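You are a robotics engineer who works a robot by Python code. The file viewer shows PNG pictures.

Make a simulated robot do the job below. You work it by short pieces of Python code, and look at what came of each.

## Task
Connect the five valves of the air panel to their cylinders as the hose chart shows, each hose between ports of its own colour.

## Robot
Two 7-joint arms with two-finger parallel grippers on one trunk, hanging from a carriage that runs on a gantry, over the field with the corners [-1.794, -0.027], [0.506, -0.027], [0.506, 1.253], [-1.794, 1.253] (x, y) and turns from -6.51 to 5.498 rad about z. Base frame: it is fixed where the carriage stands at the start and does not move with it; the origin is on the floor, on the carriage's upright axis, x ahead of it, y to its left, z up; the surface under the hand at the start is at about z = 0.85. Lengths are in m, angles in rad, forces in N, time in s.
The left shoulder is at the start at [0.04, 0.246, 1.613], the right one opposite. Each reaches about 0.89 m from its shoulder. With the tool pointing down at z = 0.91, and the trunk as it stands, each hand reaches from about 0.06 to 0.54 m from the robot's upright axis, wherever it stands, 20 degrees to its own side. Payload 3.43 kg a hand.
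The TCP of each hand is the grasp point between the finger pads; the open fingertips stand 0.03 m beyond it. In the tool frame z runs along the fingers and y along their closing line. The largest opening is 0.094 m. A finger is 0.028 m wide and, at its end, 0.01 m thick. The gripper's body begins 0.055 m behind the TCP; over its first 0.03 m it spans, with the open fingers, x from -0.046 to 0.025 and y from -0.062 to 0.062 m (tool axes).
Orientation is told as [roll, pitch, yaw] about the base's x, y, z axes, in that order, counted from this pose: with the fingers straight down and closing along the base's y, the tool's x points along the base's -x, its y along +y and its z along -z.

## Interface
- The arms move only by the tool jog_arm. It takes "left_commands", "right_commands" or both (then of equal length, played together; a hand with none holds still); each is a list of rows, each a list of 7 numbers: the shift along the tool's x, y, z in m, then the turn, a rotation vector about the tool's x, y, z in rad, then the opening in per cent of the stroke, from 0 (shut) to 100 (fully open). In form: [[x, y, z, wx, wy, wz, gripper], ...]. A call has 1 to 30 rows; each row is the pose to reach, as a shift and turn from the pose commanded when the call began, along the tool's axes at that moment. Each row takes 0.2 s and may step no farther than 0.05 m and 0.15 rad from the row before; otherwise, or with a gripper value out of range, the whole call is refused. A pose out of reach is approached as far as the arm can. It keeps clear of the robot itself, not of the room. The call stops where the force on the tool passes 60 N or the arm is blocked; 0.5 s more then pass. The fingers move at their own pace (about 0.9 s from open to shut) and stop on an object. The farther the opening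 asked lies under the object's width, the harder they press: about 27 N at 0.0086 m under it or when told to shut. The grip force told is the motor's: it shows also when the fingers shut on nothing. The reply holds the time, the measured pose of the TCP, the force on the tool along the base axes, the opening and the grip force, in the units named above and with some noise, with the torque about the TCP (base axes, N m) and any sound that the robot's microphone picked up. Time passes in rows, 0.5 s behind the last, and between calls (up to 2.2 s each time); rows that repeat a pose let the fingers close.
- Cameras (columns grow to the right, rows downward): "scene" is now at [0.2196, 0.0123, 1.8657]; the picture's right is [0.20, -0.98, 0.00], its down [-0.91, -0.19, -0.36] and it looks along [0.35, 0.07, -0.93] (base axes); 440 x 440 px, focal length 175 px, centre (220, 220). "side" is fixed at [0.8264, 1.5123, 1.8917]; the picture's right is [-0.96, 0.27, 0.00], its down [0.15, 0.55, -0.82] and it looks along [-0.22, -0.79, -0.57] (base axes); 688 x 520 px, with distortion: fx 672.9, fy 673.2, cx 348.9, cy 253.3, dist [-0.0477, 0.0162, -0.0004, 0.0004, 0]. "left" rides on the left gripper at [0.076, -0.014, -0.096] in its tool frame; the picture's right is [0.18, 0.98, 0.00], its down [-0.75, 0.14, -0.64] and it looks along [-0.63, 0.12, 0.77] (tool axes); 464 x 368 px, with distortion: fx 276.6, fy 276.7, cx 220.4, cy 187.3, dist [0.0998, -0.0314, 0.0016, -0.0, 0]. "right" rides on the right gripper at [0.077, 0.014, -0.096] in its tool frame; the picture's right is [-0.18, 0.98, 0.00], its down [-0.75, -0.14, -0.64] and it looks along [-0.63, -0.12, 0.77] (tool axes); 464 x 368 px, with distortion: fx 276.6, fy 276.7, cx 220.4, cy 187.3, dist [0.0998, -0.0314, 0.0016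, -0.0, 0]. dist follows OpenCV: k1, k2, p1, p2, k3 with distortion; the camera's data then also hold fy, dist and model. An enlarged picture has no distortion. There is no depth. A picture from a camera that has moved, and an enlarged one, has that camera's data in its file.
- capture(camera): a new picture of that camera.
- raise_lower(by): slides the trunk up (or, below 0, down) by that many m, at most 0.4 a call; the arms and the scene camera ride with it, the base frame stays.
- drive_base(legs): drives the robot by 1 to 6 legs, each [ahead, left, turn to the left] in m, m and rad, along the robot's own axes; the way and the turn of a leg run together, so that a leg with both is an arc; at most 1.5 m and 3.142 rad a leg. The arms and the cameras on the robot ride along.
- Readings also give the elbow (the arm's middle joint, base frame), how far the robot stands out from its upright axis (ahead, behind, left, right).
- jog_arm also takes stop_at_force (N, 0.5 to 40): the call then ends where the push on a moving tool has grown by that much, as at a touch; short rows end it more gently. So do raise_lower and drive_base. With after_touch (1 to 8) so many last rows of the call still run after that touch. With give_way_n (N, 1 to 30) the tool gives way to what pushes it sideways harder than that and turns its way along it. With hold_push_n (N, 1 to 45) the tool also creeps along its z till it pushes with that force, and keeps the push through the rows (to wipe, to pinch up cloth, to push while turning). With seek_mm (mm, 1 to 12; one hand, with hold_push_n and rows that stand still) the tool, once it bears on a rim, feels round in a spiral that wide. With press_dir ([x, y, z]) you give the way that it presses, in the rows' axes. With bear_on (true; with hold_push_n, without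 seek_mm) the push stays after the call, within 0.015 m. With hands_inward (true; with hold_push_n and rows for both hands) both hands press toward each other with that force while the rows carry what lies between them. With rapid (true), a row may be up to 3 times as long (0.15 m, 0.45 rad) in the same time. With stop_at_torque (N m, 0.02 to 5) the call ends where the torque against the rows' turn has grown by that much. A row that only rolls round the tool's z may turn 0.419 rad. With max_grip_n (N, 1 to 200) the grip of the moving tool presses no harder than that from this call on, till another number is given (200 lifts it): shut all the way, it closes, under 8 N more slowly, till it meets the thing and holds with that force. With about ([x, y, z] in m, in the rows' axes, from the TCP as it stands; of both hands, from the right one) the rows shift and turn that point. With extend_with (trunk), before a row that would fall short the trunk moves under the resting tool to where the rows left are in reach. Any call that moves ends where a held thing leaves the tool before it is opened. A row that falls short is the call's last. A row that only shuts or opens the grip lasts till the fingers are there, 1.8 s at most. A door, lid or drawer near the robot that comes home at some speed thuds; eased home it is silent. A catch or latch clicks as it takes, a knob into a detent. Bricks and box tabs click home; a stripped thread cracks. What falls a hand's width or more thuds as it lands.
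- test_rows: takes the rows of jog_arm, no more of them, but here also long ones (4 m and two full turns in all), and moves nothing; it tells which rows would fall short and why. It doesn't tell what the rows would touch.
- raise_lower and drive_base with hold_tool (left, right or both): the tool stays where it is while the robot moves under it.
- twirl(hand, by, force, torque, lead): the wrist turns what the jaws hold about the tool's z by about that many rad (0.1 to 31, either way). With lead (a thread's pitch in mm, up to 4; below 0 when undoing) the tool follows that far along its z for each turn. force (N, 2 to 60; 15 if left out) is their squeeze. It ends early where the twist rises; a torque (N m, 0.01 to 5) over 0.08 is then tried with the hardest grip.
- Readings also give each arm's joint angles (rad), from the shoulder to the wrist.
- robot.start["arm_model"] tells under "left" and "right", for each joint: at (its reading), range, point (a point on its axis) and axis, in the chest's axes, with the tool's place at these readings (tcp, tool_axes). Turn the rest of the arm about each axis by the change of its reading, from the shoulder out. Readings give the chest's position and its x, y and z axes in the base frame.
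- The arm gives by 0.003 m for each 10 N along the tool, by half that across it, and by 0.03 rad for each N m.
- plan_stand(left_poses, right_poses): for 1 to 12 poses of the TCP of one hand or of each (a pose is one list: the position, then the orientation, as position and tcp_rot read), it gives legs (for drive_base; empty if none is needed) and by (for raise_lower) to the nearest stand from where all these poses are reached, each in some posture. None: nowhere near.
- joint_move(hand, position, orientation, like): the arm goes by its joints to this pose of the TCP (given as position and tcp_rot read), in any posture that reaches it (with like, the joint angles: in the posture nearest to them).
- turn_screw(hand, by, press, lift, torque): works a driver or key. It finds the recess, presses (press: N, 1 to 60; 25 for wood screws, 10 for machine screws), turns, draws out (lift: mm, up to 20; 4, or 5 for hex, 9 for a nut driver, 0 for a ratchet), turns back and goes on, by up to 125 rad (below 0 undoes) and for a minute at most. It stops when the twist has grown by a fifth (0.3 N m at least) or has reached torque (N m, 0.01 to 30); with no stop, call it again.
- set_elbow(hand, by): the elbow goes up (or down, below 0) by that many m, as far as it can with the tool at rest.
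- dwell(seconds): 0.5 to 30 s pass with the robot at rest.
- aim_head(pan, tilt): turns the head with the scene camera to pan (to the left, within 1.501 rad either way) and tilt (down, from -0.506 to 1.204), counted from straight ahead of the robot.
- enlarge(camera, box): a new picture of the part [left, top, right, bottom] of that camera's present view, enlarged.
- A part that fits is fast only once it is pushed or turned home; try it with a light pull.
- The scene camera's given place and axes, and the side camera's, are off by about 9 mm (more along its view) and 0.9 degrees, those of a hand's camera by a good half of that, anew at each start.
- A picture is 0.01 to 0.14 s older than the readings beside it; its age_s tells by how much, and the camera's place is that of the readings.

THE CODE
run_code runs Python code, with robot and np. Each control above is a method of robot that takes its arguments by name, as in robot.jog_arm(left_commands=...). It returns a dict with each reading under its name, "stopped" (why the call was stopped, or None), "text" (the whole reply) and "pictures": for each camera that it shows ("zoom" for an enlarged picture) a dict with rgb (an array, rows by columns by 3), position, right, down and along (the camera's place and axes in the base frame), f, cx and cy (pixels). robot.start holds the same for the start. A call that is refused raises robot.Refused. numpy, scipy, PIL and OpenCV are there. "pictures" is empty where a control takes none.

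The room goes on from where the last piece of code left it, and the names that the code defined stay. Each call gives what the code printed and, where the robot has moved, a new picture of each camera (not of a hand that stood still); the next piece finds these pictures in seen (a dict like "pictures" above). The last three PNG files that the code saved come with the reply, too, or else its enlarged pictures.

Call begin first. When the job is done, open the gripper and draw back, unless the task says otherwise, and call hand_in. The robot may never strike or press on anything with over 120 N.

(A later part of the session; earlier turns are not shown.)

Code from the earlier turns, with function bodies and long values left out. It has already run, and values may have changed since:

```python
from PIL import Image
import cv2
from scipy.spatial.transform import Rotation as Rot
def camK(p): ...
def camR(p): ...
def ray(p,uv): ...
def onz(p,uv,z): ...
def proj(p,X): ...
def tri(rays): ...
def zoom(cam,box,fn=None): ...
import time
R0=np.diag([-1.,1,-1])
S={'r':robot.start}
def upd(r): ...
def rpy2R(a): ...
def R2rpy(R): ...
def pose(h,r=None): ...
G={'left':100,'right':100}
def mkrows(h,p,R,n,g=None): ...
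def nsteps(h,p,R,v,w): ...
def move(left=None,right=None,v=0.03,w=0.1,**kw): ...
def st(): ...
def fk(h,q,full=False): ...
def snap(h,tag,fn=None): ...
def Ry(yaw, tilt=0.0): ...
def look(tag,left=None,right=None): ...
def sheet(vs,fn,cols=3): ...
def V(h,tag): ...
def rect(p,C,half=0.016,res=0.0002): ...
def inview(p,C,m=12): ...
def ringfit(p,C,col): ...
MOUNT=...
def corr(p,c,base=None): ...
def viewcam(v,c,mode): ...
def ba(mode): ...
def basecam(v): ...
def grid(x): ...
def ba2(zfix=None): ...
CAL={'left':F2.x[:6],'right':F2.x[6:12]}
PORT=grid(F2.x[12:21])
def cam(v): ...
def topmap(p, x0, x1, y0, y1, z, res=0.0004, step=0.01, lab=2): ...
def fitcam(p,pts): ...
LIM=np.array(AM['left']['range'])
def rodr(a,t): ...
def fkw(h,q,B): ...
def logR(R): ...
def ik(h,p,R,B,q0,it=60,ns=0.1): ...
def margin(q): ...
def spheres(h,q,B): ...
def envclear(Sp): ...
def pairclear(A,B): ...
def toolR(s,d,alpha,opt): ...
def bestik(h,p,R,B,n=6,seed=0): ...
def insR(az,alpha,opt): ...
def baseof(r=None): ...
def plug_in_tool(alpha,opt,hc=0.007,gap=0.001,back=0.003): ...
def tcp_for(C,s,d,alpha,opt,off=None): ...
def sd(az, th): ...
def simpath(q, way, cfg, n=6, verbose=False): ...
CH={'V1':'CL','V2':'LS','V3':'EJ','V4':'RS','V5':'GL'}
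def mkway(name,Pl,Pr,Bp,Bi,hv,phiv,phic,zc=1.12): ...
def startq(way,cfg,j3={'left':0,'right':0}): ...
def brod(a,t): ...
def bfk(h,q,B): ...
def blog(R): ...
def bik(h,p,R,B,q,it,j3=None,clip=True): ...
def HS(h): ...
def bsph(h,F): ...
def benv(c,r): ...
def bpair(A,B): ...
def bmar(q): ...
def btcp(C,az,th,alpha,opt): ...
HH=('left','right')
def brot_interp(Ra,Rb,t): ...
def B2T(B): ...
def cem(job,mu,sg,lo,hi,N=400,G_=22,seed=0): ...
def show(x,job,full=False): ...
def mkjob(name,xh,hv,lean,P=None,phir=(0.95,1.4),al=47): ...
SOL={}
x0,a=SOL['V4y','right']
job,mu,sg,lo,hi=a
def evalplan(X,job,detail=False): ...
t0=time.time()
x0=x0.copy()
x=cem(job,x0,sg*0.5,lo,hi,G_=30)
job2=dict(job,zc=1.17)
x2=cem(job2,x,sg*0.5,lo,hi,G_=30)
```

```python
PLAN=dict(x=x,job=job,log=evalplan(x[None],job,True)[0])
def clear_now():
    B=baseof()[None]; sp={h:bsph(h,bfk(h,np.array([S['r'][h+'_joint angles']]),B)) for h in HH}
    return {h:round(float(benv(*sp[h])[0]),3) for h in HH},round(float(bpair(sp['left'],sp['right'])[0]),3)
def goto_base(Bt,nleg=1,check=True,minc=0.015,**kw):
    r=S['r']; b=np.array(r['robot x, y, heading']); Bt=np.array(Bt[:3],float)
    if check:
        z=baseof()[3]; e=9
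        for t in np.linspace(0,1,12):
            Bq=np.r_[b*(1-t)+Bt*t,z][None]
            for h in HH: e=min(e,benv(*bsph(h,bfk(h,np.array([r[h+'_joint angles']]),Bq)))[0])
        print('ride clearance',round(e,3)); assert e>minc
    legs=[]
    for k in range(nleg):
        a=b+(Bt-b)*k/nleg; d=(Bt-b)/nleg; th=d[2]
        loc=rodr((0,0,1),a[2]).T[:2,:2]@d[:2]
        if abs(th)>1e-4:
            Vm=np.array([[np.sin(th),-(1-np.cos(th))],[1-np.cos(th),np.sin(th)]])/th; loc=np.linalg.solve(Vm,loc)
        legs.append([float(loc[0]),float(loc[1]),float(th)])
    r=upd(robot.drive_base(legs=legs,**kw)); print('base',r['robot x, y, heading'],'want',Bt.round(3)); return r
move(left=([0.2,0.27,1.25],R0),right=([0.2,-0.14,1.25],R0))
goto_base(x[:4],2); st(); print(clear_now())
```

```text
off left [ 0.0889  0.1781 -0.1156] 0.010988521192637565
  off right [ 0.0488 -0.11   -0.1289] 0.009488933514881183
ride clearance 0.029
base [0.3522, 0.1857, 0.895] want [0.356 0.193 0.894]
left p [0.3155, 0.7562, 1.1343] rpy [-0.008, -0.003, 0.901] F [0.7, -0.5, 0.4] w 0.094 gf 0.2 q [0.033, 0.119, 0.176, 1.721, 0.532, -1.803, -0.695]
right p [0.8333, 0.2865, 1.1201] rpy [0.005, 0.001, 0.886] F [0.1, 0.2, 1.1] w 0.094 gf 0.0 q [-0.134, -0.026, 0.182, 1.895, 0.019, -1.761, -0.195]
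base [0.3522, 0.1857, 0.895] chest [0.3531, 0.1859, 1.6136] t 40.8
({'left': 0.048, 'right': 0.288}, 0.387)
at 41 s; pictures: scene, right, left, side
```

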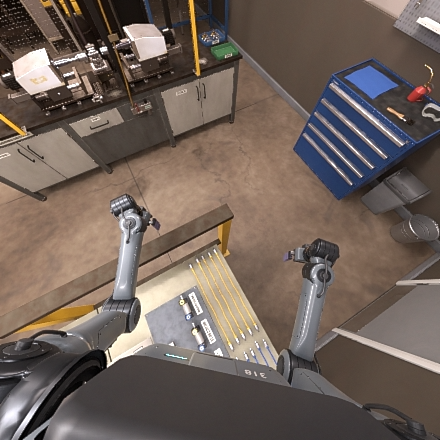

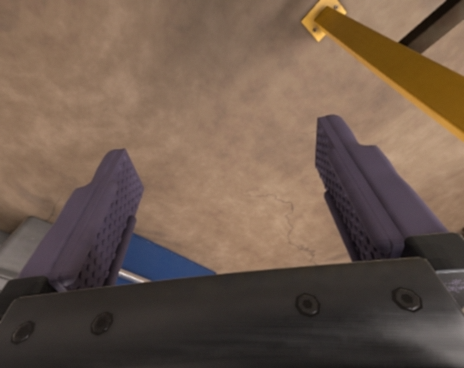

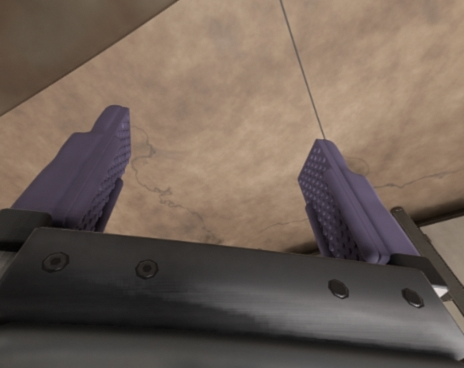

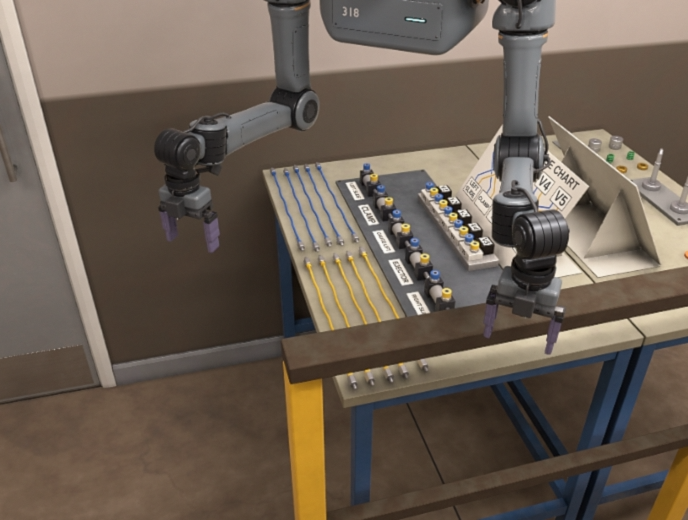

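```python
print(S['r']['text'])
def simmove(T,n=None,q=None,B=None):
    # T: {h:[(p,R),...]} waypoints from the present pose; gives the worst joint margin, clearances, end joints
    B=(baseof() if B is None else np.array(B))[None]; q={h:np.array([S['r'][h+'_joint angles'] if q is None else q[h]]) for h in HH}
    F={h:bfk(h,q[h],B) for h in HH}; cur={h:(F[h][0][0],F[h][1][0]) for h in HH}; o=dict(lim=9,env=9,pair=9,err=0)
    for k in range(len(next(iter(T.values())))):
        m=max(max(int(np.linalg.norm(T[h][k][0]-cur[h][0])/0.02),int(np.linalg.norm(logR(T[h][k][1]@cur[h][1].T))/0.08)) for h in T)+1
        for t in np.linspace(0,1,m+1)[1:]:
            for h in T:
                p=cur[h][0]*(1-t)+np.array(T[h][k][0])*t; R=brot_interp(cur[h][1][None],T[h][k][1][None],t)
                q[h],e,F[h]=bik(h,p[None],R,B,q[h],3); o['err']=max(o['err'],e[0]); o['lim']=min(o['lim'],bmar(q[h])[0])
            sp={h:bsph(h,F[h]) for h in HH}
            o['env']=min([o['env']]+[benv(*sp[h])[0] for h in T]); o['pair']=min(o['pair'],bpair(sp['left'],sp['right'])[0])
        for h in T: cur[h]=(np.array(T[h][k][0]),T[h][k][1])
    return {k:round(float(v),3) for k,v in o.items()},{h:q[h][0].round(2) for h in T}
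def path(T,v=0.025,w=0.08,g=None,hold=0,minenv=0.012,tol=0.006,dry=False,**kw):
    o,qe=simmove(T)
    if dry: print(o,qe)
    assert o['err']<0.003 and o['env']>minenv and o['pair']>0.02 and o['lim']>0.03,(o,qe)
    cur={h:pose(h) for h in T}; seq={h:[] for h in T}
    for k in range(len(next(iter(T.values())))):
        m=max(max(int(np.ceil(np.linalg.norm(T[h][k][0]-cur[h][0])/v)),int(np.ceil(np.linalg.norm(logR(T[h][k][1]@cur[h][1].T))/w)),1) for h in T)
        for h in T:
            for t in np.linspace(0,1,m+1)[1:]: seq[h].append((cur[h][0]*(1-t)+np.array(T[h][k][0])*t,brot_interp(cur[h][1][None],T[h][k][1][None],t)[0]))
            cur[h]=(np.array(T[h][k][0]),T[h][k][1])
    for h in T: seq[h]+=[seq[h][-1]]*hold
    if g: G.update(g)
    n=len(seq[next(iter(T))]); nc=int(np.ceil(n/30)); cs=int(np.ceil(n/nc))
    for c in range(nc):
        a={}
        for h in T:
            p0,Ra=pose(h)
            a[h+'_commands']=[[float(z) for z in (*(Ra.T@(p-p0)),*Rot.from_matrix(Ra.T@R).as_rotvec(),G[h])] for p,R in seq[h][c*cs:(c+1)*cs]]
        if dry: print(robot.test_rows(**a)['text']); return
        r=upd(robot.jog_arm(**a,**kw))
        if r['stopped']:
            if 'stop_at_force' in kw: return r
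            raise RuntimeError(r['text'])
        for h in T:
            p,R=pose(h); pt,Rt=seq[h][min(n,(c+1)*cs)-1]
            if np.linalg.norm(p-pt)>tol or np.linalg.norm(logR(R@Rt.T))>0.05: raise RuntimeError(f'{h} off {p-pt} '+r['text'])
    return r
pl,Rl=pose('left'); pr,Rr=pose('right')
print(simmove({'left':[(pl+[0,0,0.12],Rl)]}))
print(robot.test_rows(left_commands=[[0,0,-0.02*(i+1),0,0,0,100] for i in range(6)])['text'])
path({'left':[(pl+[0,0,0.08],Ry(0.9,0.45)),(np.array([0.33,0.52,1.21]),Ry(0.9,0.45))]},dry=True)
```

```text
time_s: 40.8
left_position: [0.3155, 0.7562, 1.1343]
left_tcp_rot: [-0.008, -0.003, 0.901]
left_contact_force: [0.7, -0.5, 0.4]
left_torque: [-0.04, -0.01, -0.02]
left_grip_width: 0.094
left_grasp_force: 0.2
left_joint angles: [0.033, 0.119, 0.176, 1.721, 0.532, -1.803, -0.695]
left_elbow: [0.1782, 0.4323, 1.2788]
right_position: [0.8333, 0.2865, 1.1201]
right_tcp_rot: [0.005, 0.001, 0.886]
right_contact_force: [0.1, 0.2, 1.1]
right_torque: [0.0, 0.0, 0.01]
right_grip_width: 0.094
right_grasp_force: 0.0
right_joint angles: [-0.134, -0.026, 0.182, 1.895, 0.019, -1.761, -0.195]
right_elbow: [0.5584, 0.0522, 1.2732]
trunk travel left (down, up): [-0.766, 0.015]
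robot x, y, heading: [0.3522, 0.1857, 0.895]
stands out: [0.474, 0.094, 0.45, 0.372]
chest position: [0.3531, 0.1859, 1.6136]
chest axes: [[0.6269, 0.7791, 0.0], [-0.7791, 0.6269, -0.0001], [-0.0001, 0.0, 1.0]]
head pan, tilt: [0.204, 1.201]
({'lim': 0.0, 'env': 0.062, 'pair': 0.389, 'err': 0.049}, {'left': array([ 0.1 ,  0.26,  0.14,  1.96,  0.47, -2.01, -0.56])})
left hand would fall short: row 1, 2, 3, 4, 5, 6 (row 1: the arm would meet the robot's body; short by 0.013 m and 0.0 rad; another posture of the arm reaches the last pose; with extend_with the robot looks for a place from which the rows are in reach)
{'lim': 0.0, 'env': 0.058, 'pair': 0.288, 'err': 0.015} {'left': array([-0.67,  0.34, -0.5 ,  2.51,  1.11, -1.22, -0.57])}
Traceback (most recent call last):
  File "code26", line 47, in <module>
    path({'left':[(pl+[0,0,0.08],Ry(0.9,0.45)),(np.array([0.33,0.52,1.21]),Ry(0.9,0.45))]},dry=True)
    ~~~~^^^^^^^^^^^^^^^^^^^^^^^^^^^^^^^^^^^^^^^^^^^^^^^^^^^^^^^^^^^^^^^^^^^^^^^^^^^^^^^^^^^^^^^^^^^^
  File "code26", line 20, in path
    assert o['err']<0.003 and o['env']>minenv and o['pair']>0.02 and o['lim']>0.03,(o,qe)
           ^^^^^^^^^^^^^^^^^^^^^^^^^^^^^^^^^^^^^^^^^^^^^^^^^^^^^^^^^^^^^^^^^^^^^^^
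AssertionError: ({'lim': 0.0, 'env': 0.058, 'pair': 0.288, 'err': 0.015}, {'left': array([-0.67,  0.34, -0.5 ,  2.51,  1.11, -1.22, -0.57])})
at 41 s; pictures: scene, side
```

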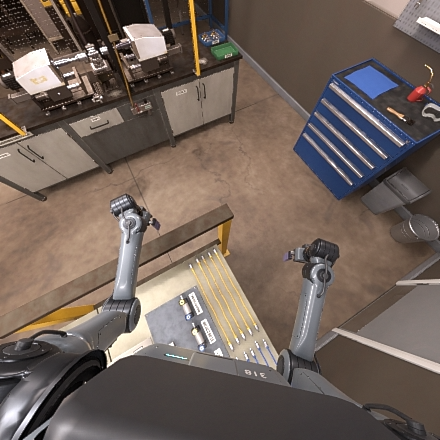

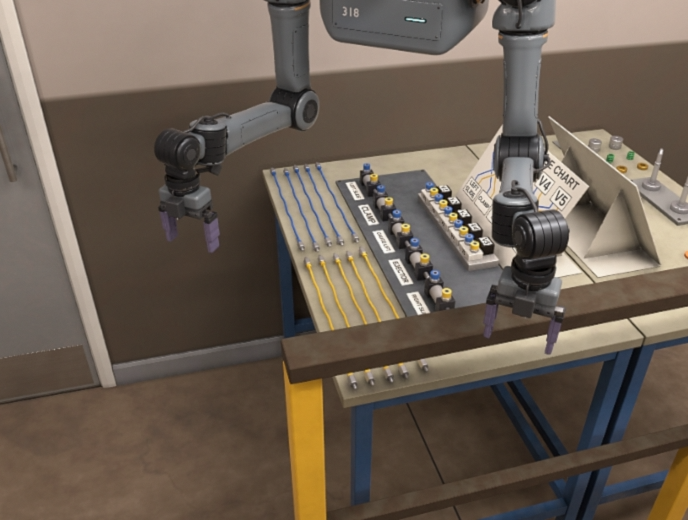

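```python
LIM[5]=[-1.8,1.8]
T={'left':[(pl+[0.02,0.02,0.07],Ry(0.9,0.5)),(np.array([0.52,0.54,1.2]),Ry(0.5,0.5)),(np.array([0.47,0.45,1.10]),Ry(0.3,0.1))]}
print(simmove(T))
path(T); st(); print(clear_now())
```

```text
({'lim': 0.035, 'env': 0.056, 'pair': 0.269, 'err': 0.0}, {'left': array([-0.18,  0.26, -0.84,  1.99,  0.75, -1.59, -0.48])})
Traceback (most recent call last):
  File "code27", line 5, in <module>
    path(T); st(); print(clear_now())
    ~~~~^^^
  File "code26", line 42, in path
    if np.linalg.norm(p-pt)>tol or np.linalg.norm(logR(R@Rt.T))>0.05: raise RuntimeError(f'{h} off {p-pt} '+r['text'])
                                                                      ^^^^^^^^^^^^^^^^^^^^^^^^^^^^^^^^^^^^^^^^^^^^^^^^
RuntimeError: left off [-0.1137  0.2978  0.1038] time_s: 44.3
left_position: [0.3563, 0.7478, 1.2038]
left_tcp_rot: [0.002, -0.503, 0.85]
left_contact_force: [-0.7, 0.8, -0.4]
left_torque: [-0.01, 0.03, 0.01]
left_grip_width: 0.094
left_grasp_force: 0.1
left_joint angles: [0.12, -0.213, 0.293, 1.983, 1.447, -1.508, -1.834]
left_elbow: [0.2806, 0.386, 1.287]
left hand out of reach, approached as far as the arm can: row 9 (row 9: the arm would meet the robot's body; short by 0.015 m and 0.017 rad)
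right_position: [0.8337, 0.2869, 1.1201]
right_tcp_rot: [0.005, 0.001, 0.888]
right_contact_force: [0.0, -0.9, 0.1]
right_torque: [0.0, -0.01, 0.0]
right_grip_width: 0.094
right_grasp_force: 0.0
right_joint angles: [-0.134, -0.026, 0.182, 1.894, 0.019, -1.761, -0.195]
right_elbow: [0.5599, 0.0541, 1.276]
left joints allow a turn about the tool's z of: [0.0, 0.0]
trunk travel left (down, up): [-0.766, 0.015]
robot x, y, heading: [0.3552, 0.1831, 0.896]
stands out: [0.468, 0.094, 0.414, 0.372]
chest position: [0.3547, 0.1848, 1.6141]
chest axes: [[0.6266, 0.7794, 0.0], [-0.7794, 0.6266, 0.0], [0.0, 0.0, 1.0]]
head pan, tilt: [0.204, 1.201]
at 44 s; pictures: scene, left, side
```

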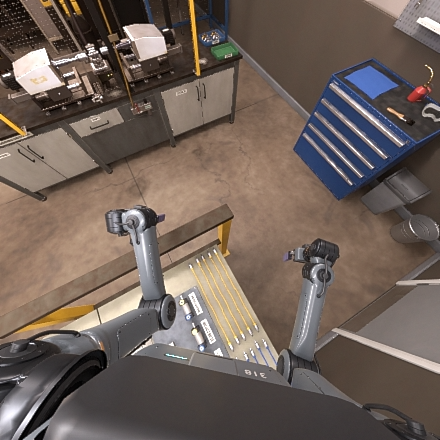

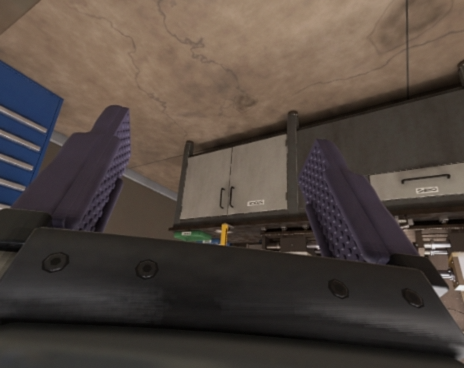

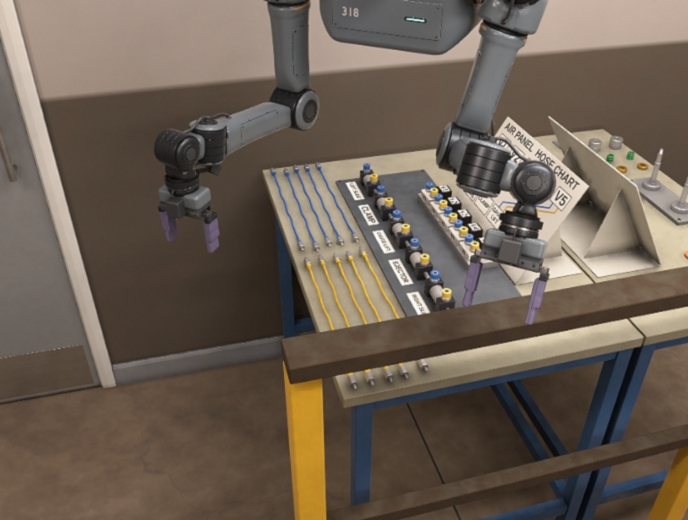

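```python
def jsim(h,q1,n=20):
    q0=np.array(S['r'][h+'_joint angles']); t=np.linspace(0,1,n)[:,None]; Q=q0*(1-t)+np.array(q1)*t; B=np.tile(baseof(),(n,1))
    F=bfk(h,Q,B); sp=bsph(h,F); o=[x for x in HH if x!=h][0]
    so=bsph(o,bfk(o,np.tile(S['r'][o+'_joint angles'],(n,1)),B))
    tips=F[0]+0.03*F[1][:,:,2]
    return dict(env=round(benv(*sp).min(),3),pair=round(bpair(sp,so).min(),3),zmin=round(min(tips[:,2].min(),(sp[0][...,2]-sp[1]).min()),3))
def jmove(h,p,R,like,minenv=0.03,zmin=0.95):
    q,e,_=bik(h,np.array(p)[None],R[None],baseof()[None],np.array(like,float)[None],12); q=q[0]
    o=jsim(h,q); print(h,q.round(2),e.round(4),o)
    assert e[0]<0.003 and o['env']>minenv and o['pair']>0.03 and o['zmin']>zmin
    r=upd(robot.joint_move(hand=h,position=[float(z) for z in p],orientation=[float(z) for z in R2rpy(R)],like=[float(z) for z in q]))
    print('  got',r[h+'_joint angles'],np.array(r[h+'_position'])-p)
    assert not r['stopped']
    return r
jmove('left',[0.56,0.56,1.22],Ry(0.7,0.7),[0,0.2,-0.3,1.9,0.1,-1.2,0]); st()
```

```text
left [ 0.11  0.45 -0.97  2.13  0.68 -1.27  0.19] [0.] {'env': np.float64(0.099), 'pair': np.float64(0.295), 'zmin': np.float64(1.177)}
  got [0.119, 0.454, -0.988, 2.124, 0.702, -1.272, 0.18] [ 0.      0.0014 -0.0007]
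left p [0.56, 0.5614, 1.2193] rpy [0.006, -0.705, 0.696] F [0.6, 0.6, 0.5] w 0.094 gf 0.1 q [0.119, 0.454, -0.988, 2.124, 0.702, -1.272, 0.18]
right p [0.8337, 0.2872, 1.1199] rpy [0.005, 0.001, 0.888] F [0.6, -0.3, -0.8] w 0.094 gf 0.1 q [-0.133, -0.026, 0.182, 1.894, 0.019, -1.761, -0.195]
base [0.3552, 0.1831, 0.896] chest [0.3547, 0.1849, 1.614] t 47.2
at 47 s; pictures: scene, left, side
```

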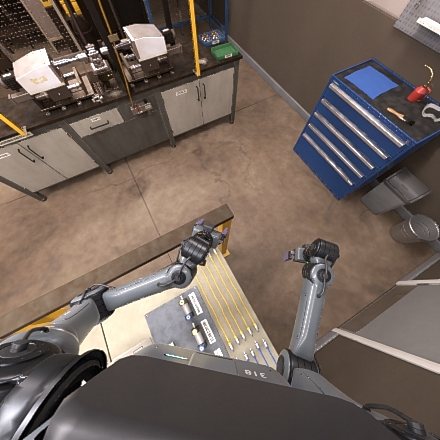

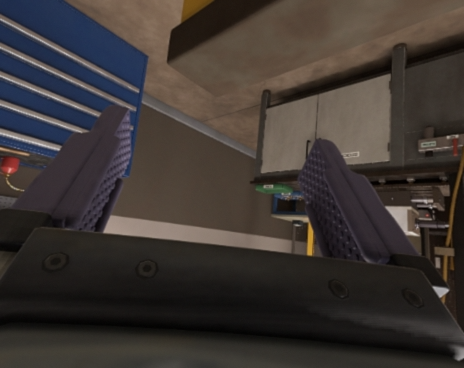

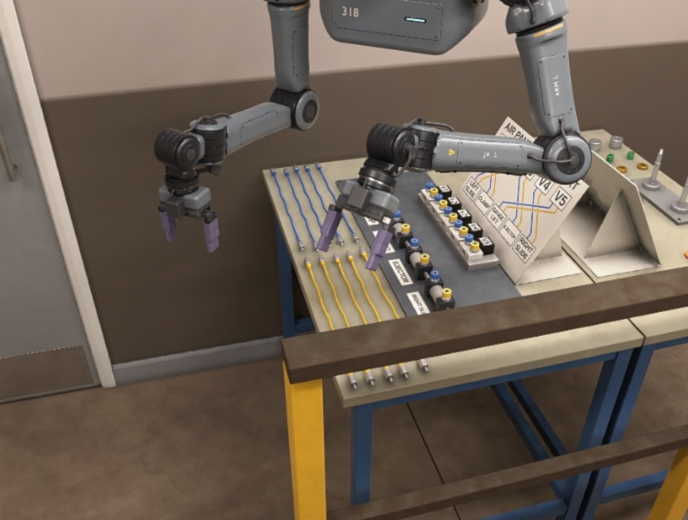

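```python
L=PLAN['log'][4]
for h in HH:
    p,R=L[2][h]; print(p)
    jmove(h,p+[0.03,-0.02 if h=='left' else 0,0.12],R,L[1][h],zmin=0.98)
st(); print(clear_now())
```

```text
[0.39   0.4622 0.9421]
left [ 0.81  0.39 -1.81  1.86 -1.46 -1.01  0.7 ] [0.] {'env': np.float64(0.101), 'pair': np.float64(0.162), 'zmin': np.float64(1.033)}
  got [0.904, 0.354, -1.923, 1.874, -1.389, -0.953, 0.747] [0.0011 0.0005 0.0002]
[0.39   0.068  0.9421]
right [ 0.02  0.56 -2.    2.03  1.28 -1.59 -0.01] [0.] {'env': np.float64(0.175), 'pair': np.float64(0.018), 'zmin': np.float64(1.032)}
Traceback (most recent call last):
  File "code29", line 5, in <module>
    jmove(h,p+[0.03,-0.02 if h=='left' else 0,0.12],R,L[1][h],zmin=0.98)
    ~~~~~^^^^^^^^^^^^^^^^^^^^^^^^^^^^^^^^^^^^^^^^^^^^^^^^^^^^^^^^^^^^^^^
  File "code28", line 11, in jmove
    assert e[0]<0.003 and o['env']>minenv and o['pair']>0.03 and o['zmin']>zmin
           ^^^^^^^^^^^^^^^^^^^^^^^^^^^^^^^^^^^^^^^^^^^^^^^^^^^^^^^^^^^^^^^^^^^^
AssertionError
at 51 s; pictures: scene, left, side
```

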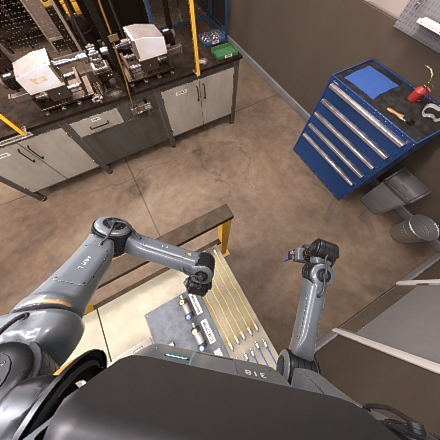

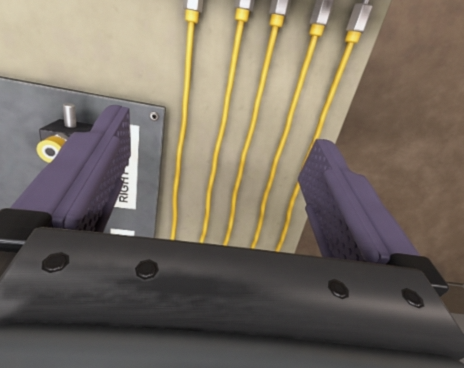

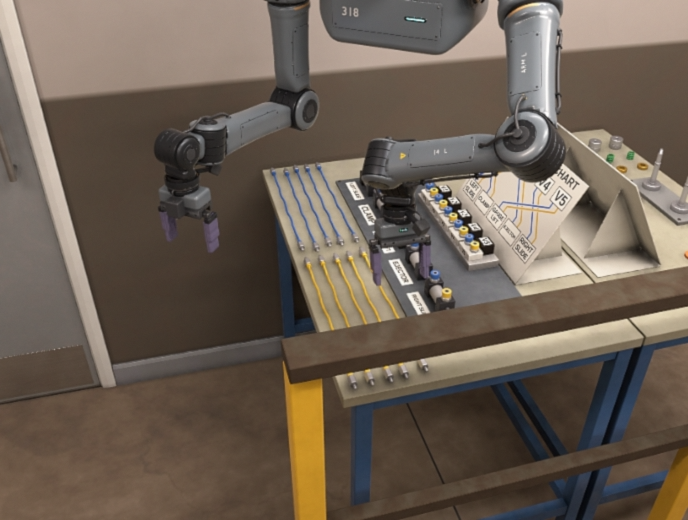

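```python
L=PLAN['log'][11]
for h in HH:
    p,R=L[2][h]; print(p)
    jmove(h,p,R,L[1][h],zmin=0.98)
st(); print(clear_now())
```

```text
[0.4571 0.3416 1.0555]
left [ 0.92  0.44 -1.94  1.65 -0.78  0.11  0.17] [0.] {'env': np.float64(0.081), 'pair': np.float64(0.259), 'zmin': np.float64(1.008)}
  got [0.913, 0.447, -1.92, 1.649, -0.799, 0.11, 0.171] [ 0.0011 -0.0003  0.0011]
[0.4571 0.0162 1.0555]
right [-0.77  0.91 -1.34  1.81  0.9   0.1   0.17] [0.] {'env': np.float64(0.175), 'pair': np.float64(0.155), 'zmin': np.float64(0.968)}
Traceback (most recent call last):
  File "code30", line 5, in <module>
    jmove(h,p,R,L[1][h],zmin=0.98)
    ~~~~~^^^^^^^^^^^^^^^^^^^^^^^^^
  File "code28", line 11, in jmove
    assert e[0]<0.003 and o['env']>minenv and o['pair']>0.03 and o['zmin']>zmin
           ^^^^^^^^^^^^^^^^^^^^^^^^^^^^^^^^^^^^^^^^^^^^^^^^^^^^^^^^^^^^^^^^^^^^
AssertionError
at 52 s; pictures: scene, left, side
```

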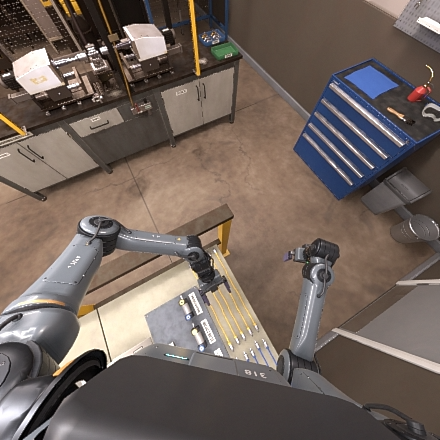

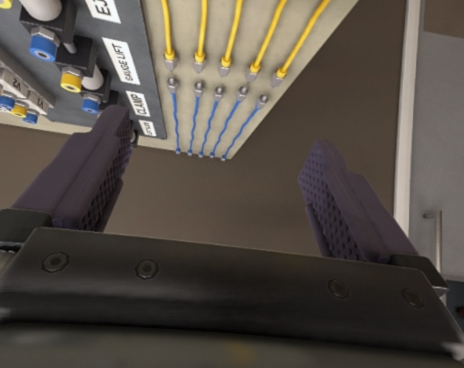

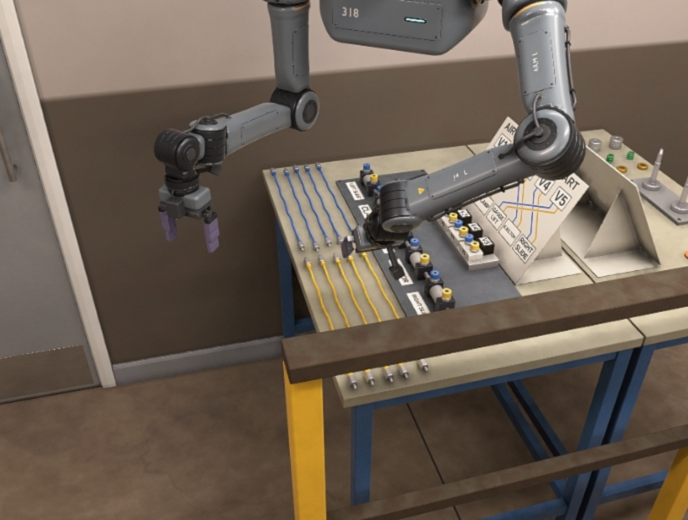

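```python
p,R=L[2]['right']; jmove('right',p,R,L[1]['right'],zmin=0.95)
log=PLAN['log']
T={h:[(np.r_[log[i][2][h][0][:2],max(log[i][2][h][0][2],z)],log[i][2][h][1]) for i,z in ((9,1.0),(7,0.99),(5,0.98),(3,0.96),(1,0.93))] for h in HH}
print(simmove(T)); path(T,dry=True)
```

```text
right [-0.77  0.91 -1.34  1.81  0.9   0.1   0.17] [0.] {'env': np.float64(0.175), 'pair': np.float64(0.155), 'zmin': np.float64(0.968)}
  got [-0.773, 0.908, -1.335, 1.81, 0.895, 0.098, 0.171] [ 0.0017 -0.0007  0.0004]
({'lim': 0.045, 'env': 0.043, 'pair': 0.039, 'err': 0.0}, {'left': array([ 0.64,  0.17, -2.13,  1.2 , -0.95, -1.43,  0.44]), 'right': array([-0.28,  0.  , -1.14,  1.09,  0.84, -1.75, -0.34])})
{'lim': 0.045, 'env': 0.043, 'pair': 0.039, 'err': 0.0} {'left': array([ 0.64,  0.17, -2.13,  1.2 , -0.95, -1.43,  0.44]), 'right': array([-0.28,  0.  , -1.14,  1.09,  0.84, -1.75, -0.34])}
every row is in reach
at 56 s; pictures: scene, right, side
```

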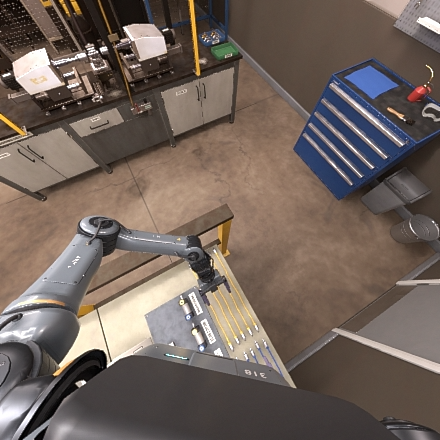

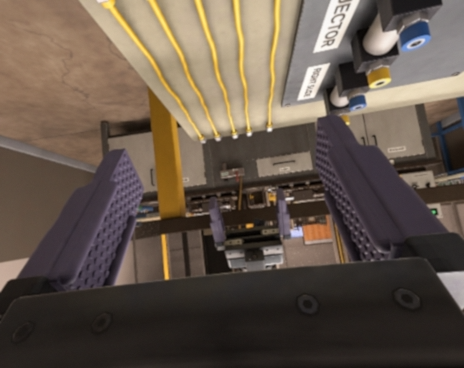

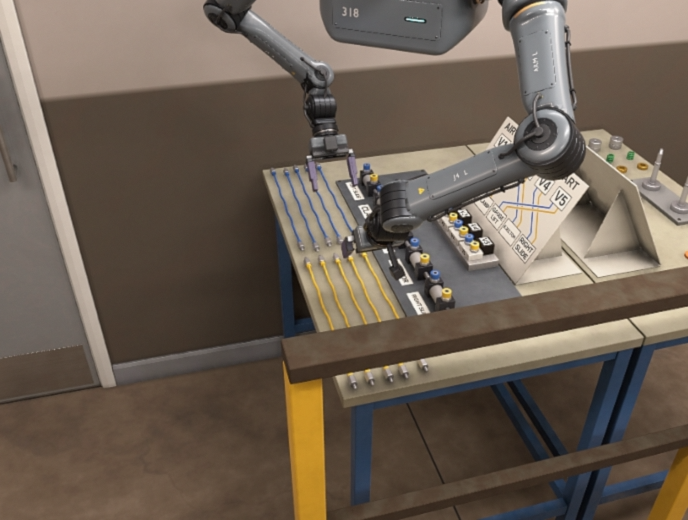

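```python
T={h:[(np.r_[log[i][2][h][0][:2],max(log[i][2][h][0][2],z)],log[i][2][h][1]) for i,z in ((9,1.0),(7,0.98),(5,0.96),(3,0.94),(1,0.915))] for h in HH}
path(T,g={'left':45,'right':45}); upd(robot.dwell(seconds=0.6)); st(); print(clear_now())
for h in HH: snap(h,'pre1')
```

```text
left p [0.3899, 0.514, 0.9141] rpy [0.003, 0.828, -1.57] F [-0.8, -0.1, 0.8] w 0.0426 gf 0.1 q [0.625, 0.161, -2.169, 1.147, -0.782, -1.403, 0.307]
right p [0.3884, 0.1119, 0.9123] rpy [-0.004, 0.815, 1.567] F [-0.5, -0.2, -0.8] w 0.0427 gf 0.0 q [-0.291, -0.021, -1.059, 1.037, 0.654, -1.682, -0.208]
base [0.3552, 0.1831, 0.896] chest [0.3549, 0.185, 1.6138] t 62.2
({'left': 0.069, 'right': 0.292}, 0.041)
at 62 s; pictures: scene, right, left, side
```

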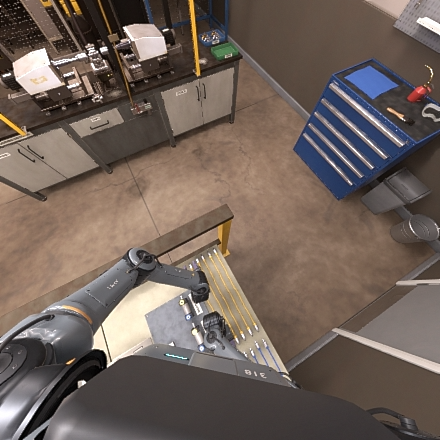

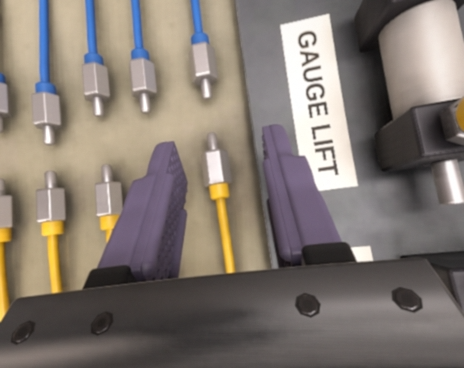

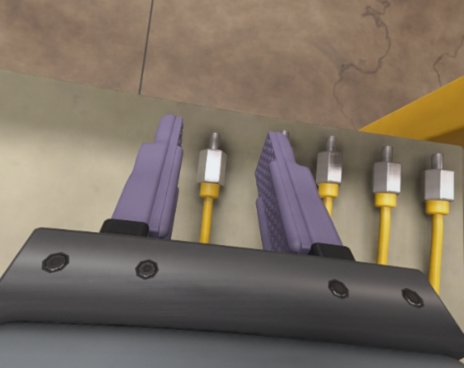

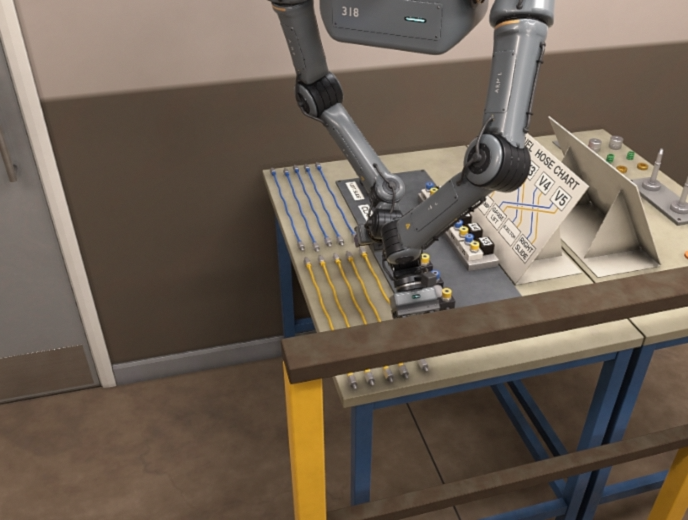

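```python
def zsnap(h,box,tag='z',fn=None):
    p=zoom(h,box,fn); v=dict(h=h,tag=tag,p=p,r={k:x for k,x in S['r'].items() if k!='pictures'}); return v
def zcam(z,v):
    # corrected camera for an enlarged picture z taken at the same pose as view v
    c=cam(v); q=dict(z['p'] if 'p' in z else z)
    for k in ('position','right','down','along'): q[k]=c[k]
    return q
vl,vr=V('left','pre1'),V('right','pre1')
zl=zsnap('left',[165,115,265,215]); zr=zsnap('right',[165,120,265,220]); zl2=zsnap('left',[355,130,464,230]); zr2=zsnap('right',[20,40,130,240])
print(zl['p']['along'],vl['p']['along'])
sheet([zl['p']['rgb'],zr['p']['rgb'],zl2['p']['rgb'],zr2['p']['rgb']],'a.png',2)
sheet([topmap(zcam(zl,vl),0.37,0.41,0.495,0.555,0.857,0.0001,0.005),topmap(zcam(zr,vr),0.37,0.41,0.055,0.115,0.857,0.0001,0.005)],'b.png',1)
```

```text
[ 0.12    0.1385 -0.9831] [ 0.12    0.1385 -0.9831]
at 62 s; pictures: a.png, b.png
```

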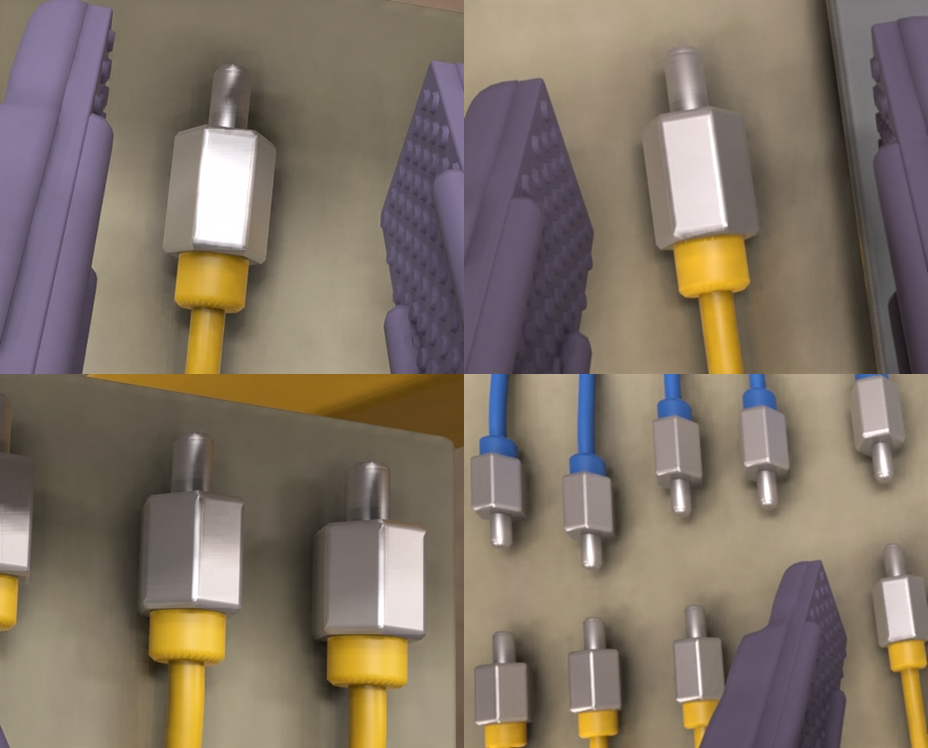

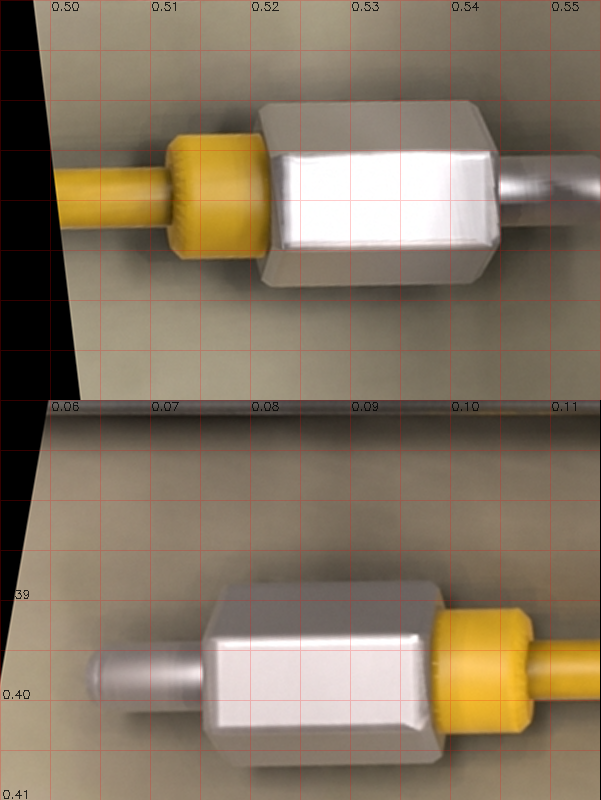

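```python
AL=np.radians(47)
def pickpose(C,az,dz=0.):
    s,d=sd(az,0.); off=plug_in_tool(AL,'B',hc=0.008)
    p,R=tcp_for(C,s,d,AL,'B',off); return p+[0,0,dz],R
PC={'left':np.array([0.3893,0.5322,0.858]),'right':np.array([0.3973,0.0885,0.858])}; AZ={'left':np.pi/2+0.01,'right':-np.pi/2+0.0}
path({h:[pickpose(PC[h],AZ[h],0.035)] for h in HH},g={'left':30,'right':30},hold=2)
path({h:[pickpose(PC[h],AZ[h],0.012)] for h in HH},v=0.01,hold=1); st()
for h in HH: snap(h,'pre2')
print(plug_in_tool(AL,'B',hc=0.008),[pickpose(PC[h],AZ[h])[0] for h in HH])
```

```text
left p [0.3891, 0.5162, 0.8941] rpy [0.009, 0.818, -1.557] F [0.1, -1.0, 1.1] w 0.0283 gf 0.0 q [0.611, 0.112, -2.229, 1.042, -0.709, -1.321, 0.29]
right p [0.3998, 0.1045, 0.8927] rpy [0.0, 0.821, 1.568] F [-0.5, -0.2, -0.4] w 0.0286 gf 0.1 q [-0.286, -0.054, -0.979, 0.93, 0.604, -1.599, -0.22]
base [0.3552, 0.1831, 0.896] chest [0.3549, 0.1849, 1.6139] t 63.9
[-0.0058  0.      0.0274] [array([0.3895, 0.5161, 0.881 ]), array([0.3973, 0.1046, 0.881 ])]
at 64 s; pictures: scene, right, left, side
```

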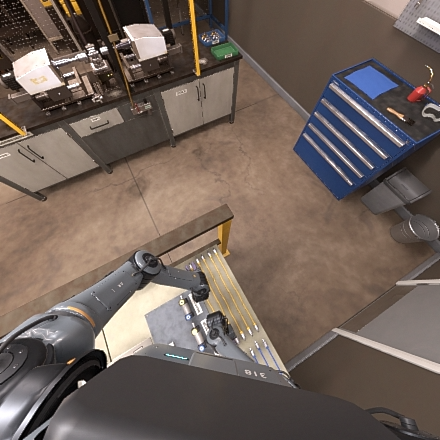

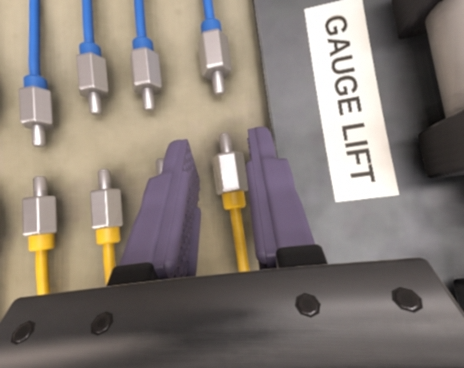

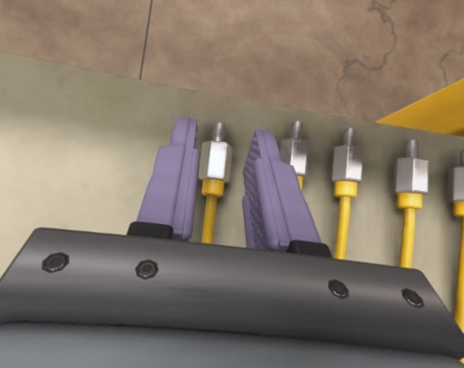

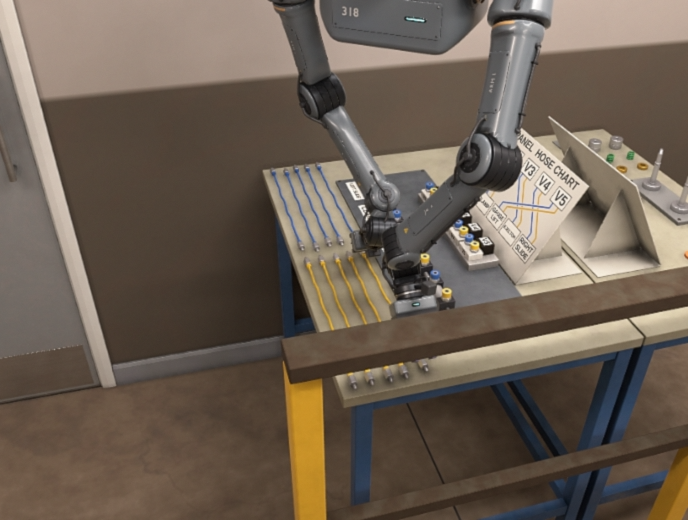

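```python
def toolcam(h,p):
    # camera of hand h in its tool frame (calibrated), with the intrinsics of picture p
    m=MOUNT[h]; return corr(p,CAL[h],(m[0],m[1]))
def draw(im,c,segs,col=(255,0,0)):
    for a,b in segs:
        u=proj(c,np.array([a,b],float)); cv2.line(im,tuple((u[0]*16).round().astype(int)),tuple((u[1]*16).round().astype(int)),col,1,cv2.LINE_AA,4)
    return im
def fingersegs(w,hw=0.014):
    L=[]
    for s in (-1,1):
        y=s*w/2; L+=[((hw,y,0.0),(hw,y,0.03)),((hw,y,0.03),(-hw,y,0.03)),((-hw,y,0.03),(-hw,y,0.0)),((hw,y,0.03),(hw,y+s*0.01,0.03))]
    return L
def plugsegs(C,s,d,roll=0.):
    y=np.cross(s,d); L=[]
    hexa=[0.0092*(np.cos(a+roll)*y+np.sin(a+roll)*d) for a in np.arange(7)*np.pi/3]
    for i in range(6):
        L+=[(C+hexa[i]+0.011*s,C+hexa[i]-0.011*s),(C+hexa[i]+0.011*s,C+hexa[i+1]+0.011*s),(C+hexa[i]-0.011*s,C+hexa[i+1]-0.011*s)]
    L.append((C,C+0.025*s)); return L
ims=[]
for h,box in (('left',[160,105,300,216]),('right',[150,115,290,226])):
    z=zsnap(h,box); v=V(h,'pre2'); im=cv2.resize(z['p']['rgb'],None,fx=2,fy=2,interpolation=cv2.INTER_CUBIC)
    def up2(c): c=dict(c); c['f']*=2; c['cx']=c['cx']*2+0.5; c['cy']=c['cy']*2+0.5; return c
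    draw(im,up2(toolcam(h,z['p'])),fingersegs(S['r'][h+'_grip_width']))
    draw(im,up2(zcam(z,v)),plugsegs(PC[h],*sd(AZ[h],0.)),(0,160,0)); ims.append(im)
    S['z'+h]=z
Image.fromarray(ims[0]).save('a.png');Image.fromarray(ims[1]).save('b.png')
```

```text
at 64 s; pictures: a.png, b.png
```

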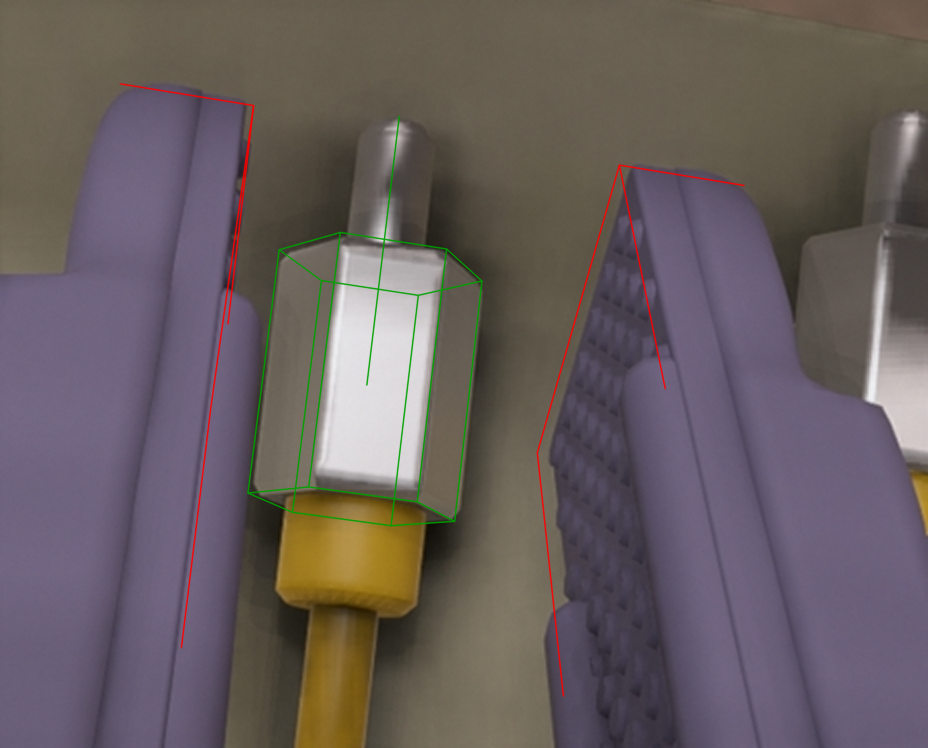

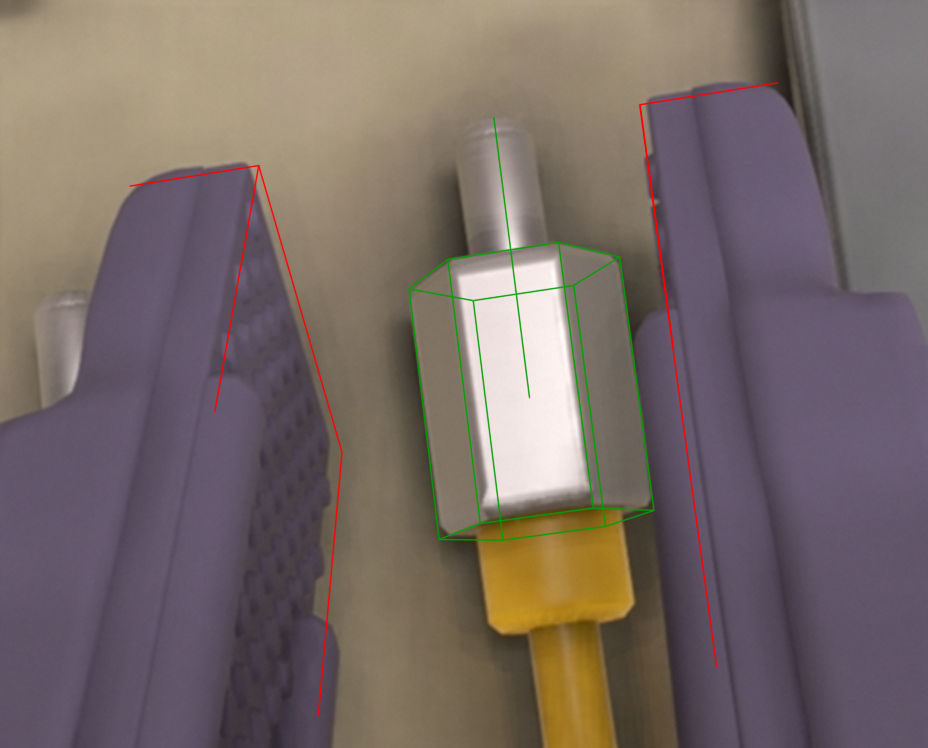

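```python
path({h:[pickpose(PC[h],AZ[h],0.007)] for h in HH},v=0.01,hold=1)
for h in HH:
    r=path({h:[pickpose(PC[h],AZ[h],-0.005)]},v=0.001,stop_at_force=4); 
    print(h,r[h+'_position'],r[h+'_contact_force'])
    r=upd(robot.dwell(seconds=0.6)); print(h,r[h+'_position'],r[h+'_contact_force'],r[h+'_tcp_rot'])
st()
```

```text
STOPPED: stopped in row 9 (left hand): the force on the tool changed by as much as was asked; the commanded pose now lies on the row's line, as far along as the tool got
left [0.3888, 0.5155, 0.8814] [0.5, 0.2, 0.6]
left [0.3889, 0.5158, 0.8814] [0.0, -0.1, 0.9] [-0.001, 0.82, -1.563]
STOPPED: stopped in row 10 (right hand): the force on the tool changed by as much as was asked; the commanded pose now lies on the row's line, as far along as the tool got
right [0.3963, 0.1044, 0.8802] [0.0, 0.0, -0.3]
right [0.3962, 0.1042, 0.8802] [0.6, -0.8, 0.1] [0.001, 0.822, 1.578]
left p [0.3888, 0.5158, 0.8814] rpy [-0.001, 0.82, -1.563] F [1.5, 0.9, 0.8] w 0.0283 gf 0.2 q [0.586, 0.077, -2.258, 0.96, -0.668, -1.279, 0.267]
right p [0.3962, 0.1042, 0.8802] rpy [0.001, 0.822, 1.578] F [0.6, -0.8, 0.1] w 0.0286 gf 0.1 q [-0.271, -0.096, -0.951, 0.84, 0.571, -1.543, -0.208]
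base [0.3552, 0.1831, 0.896] chest [0.3549, 0.185, 1.6138] t 70.7
at 71 s; pictures: scene, right, left, side
```

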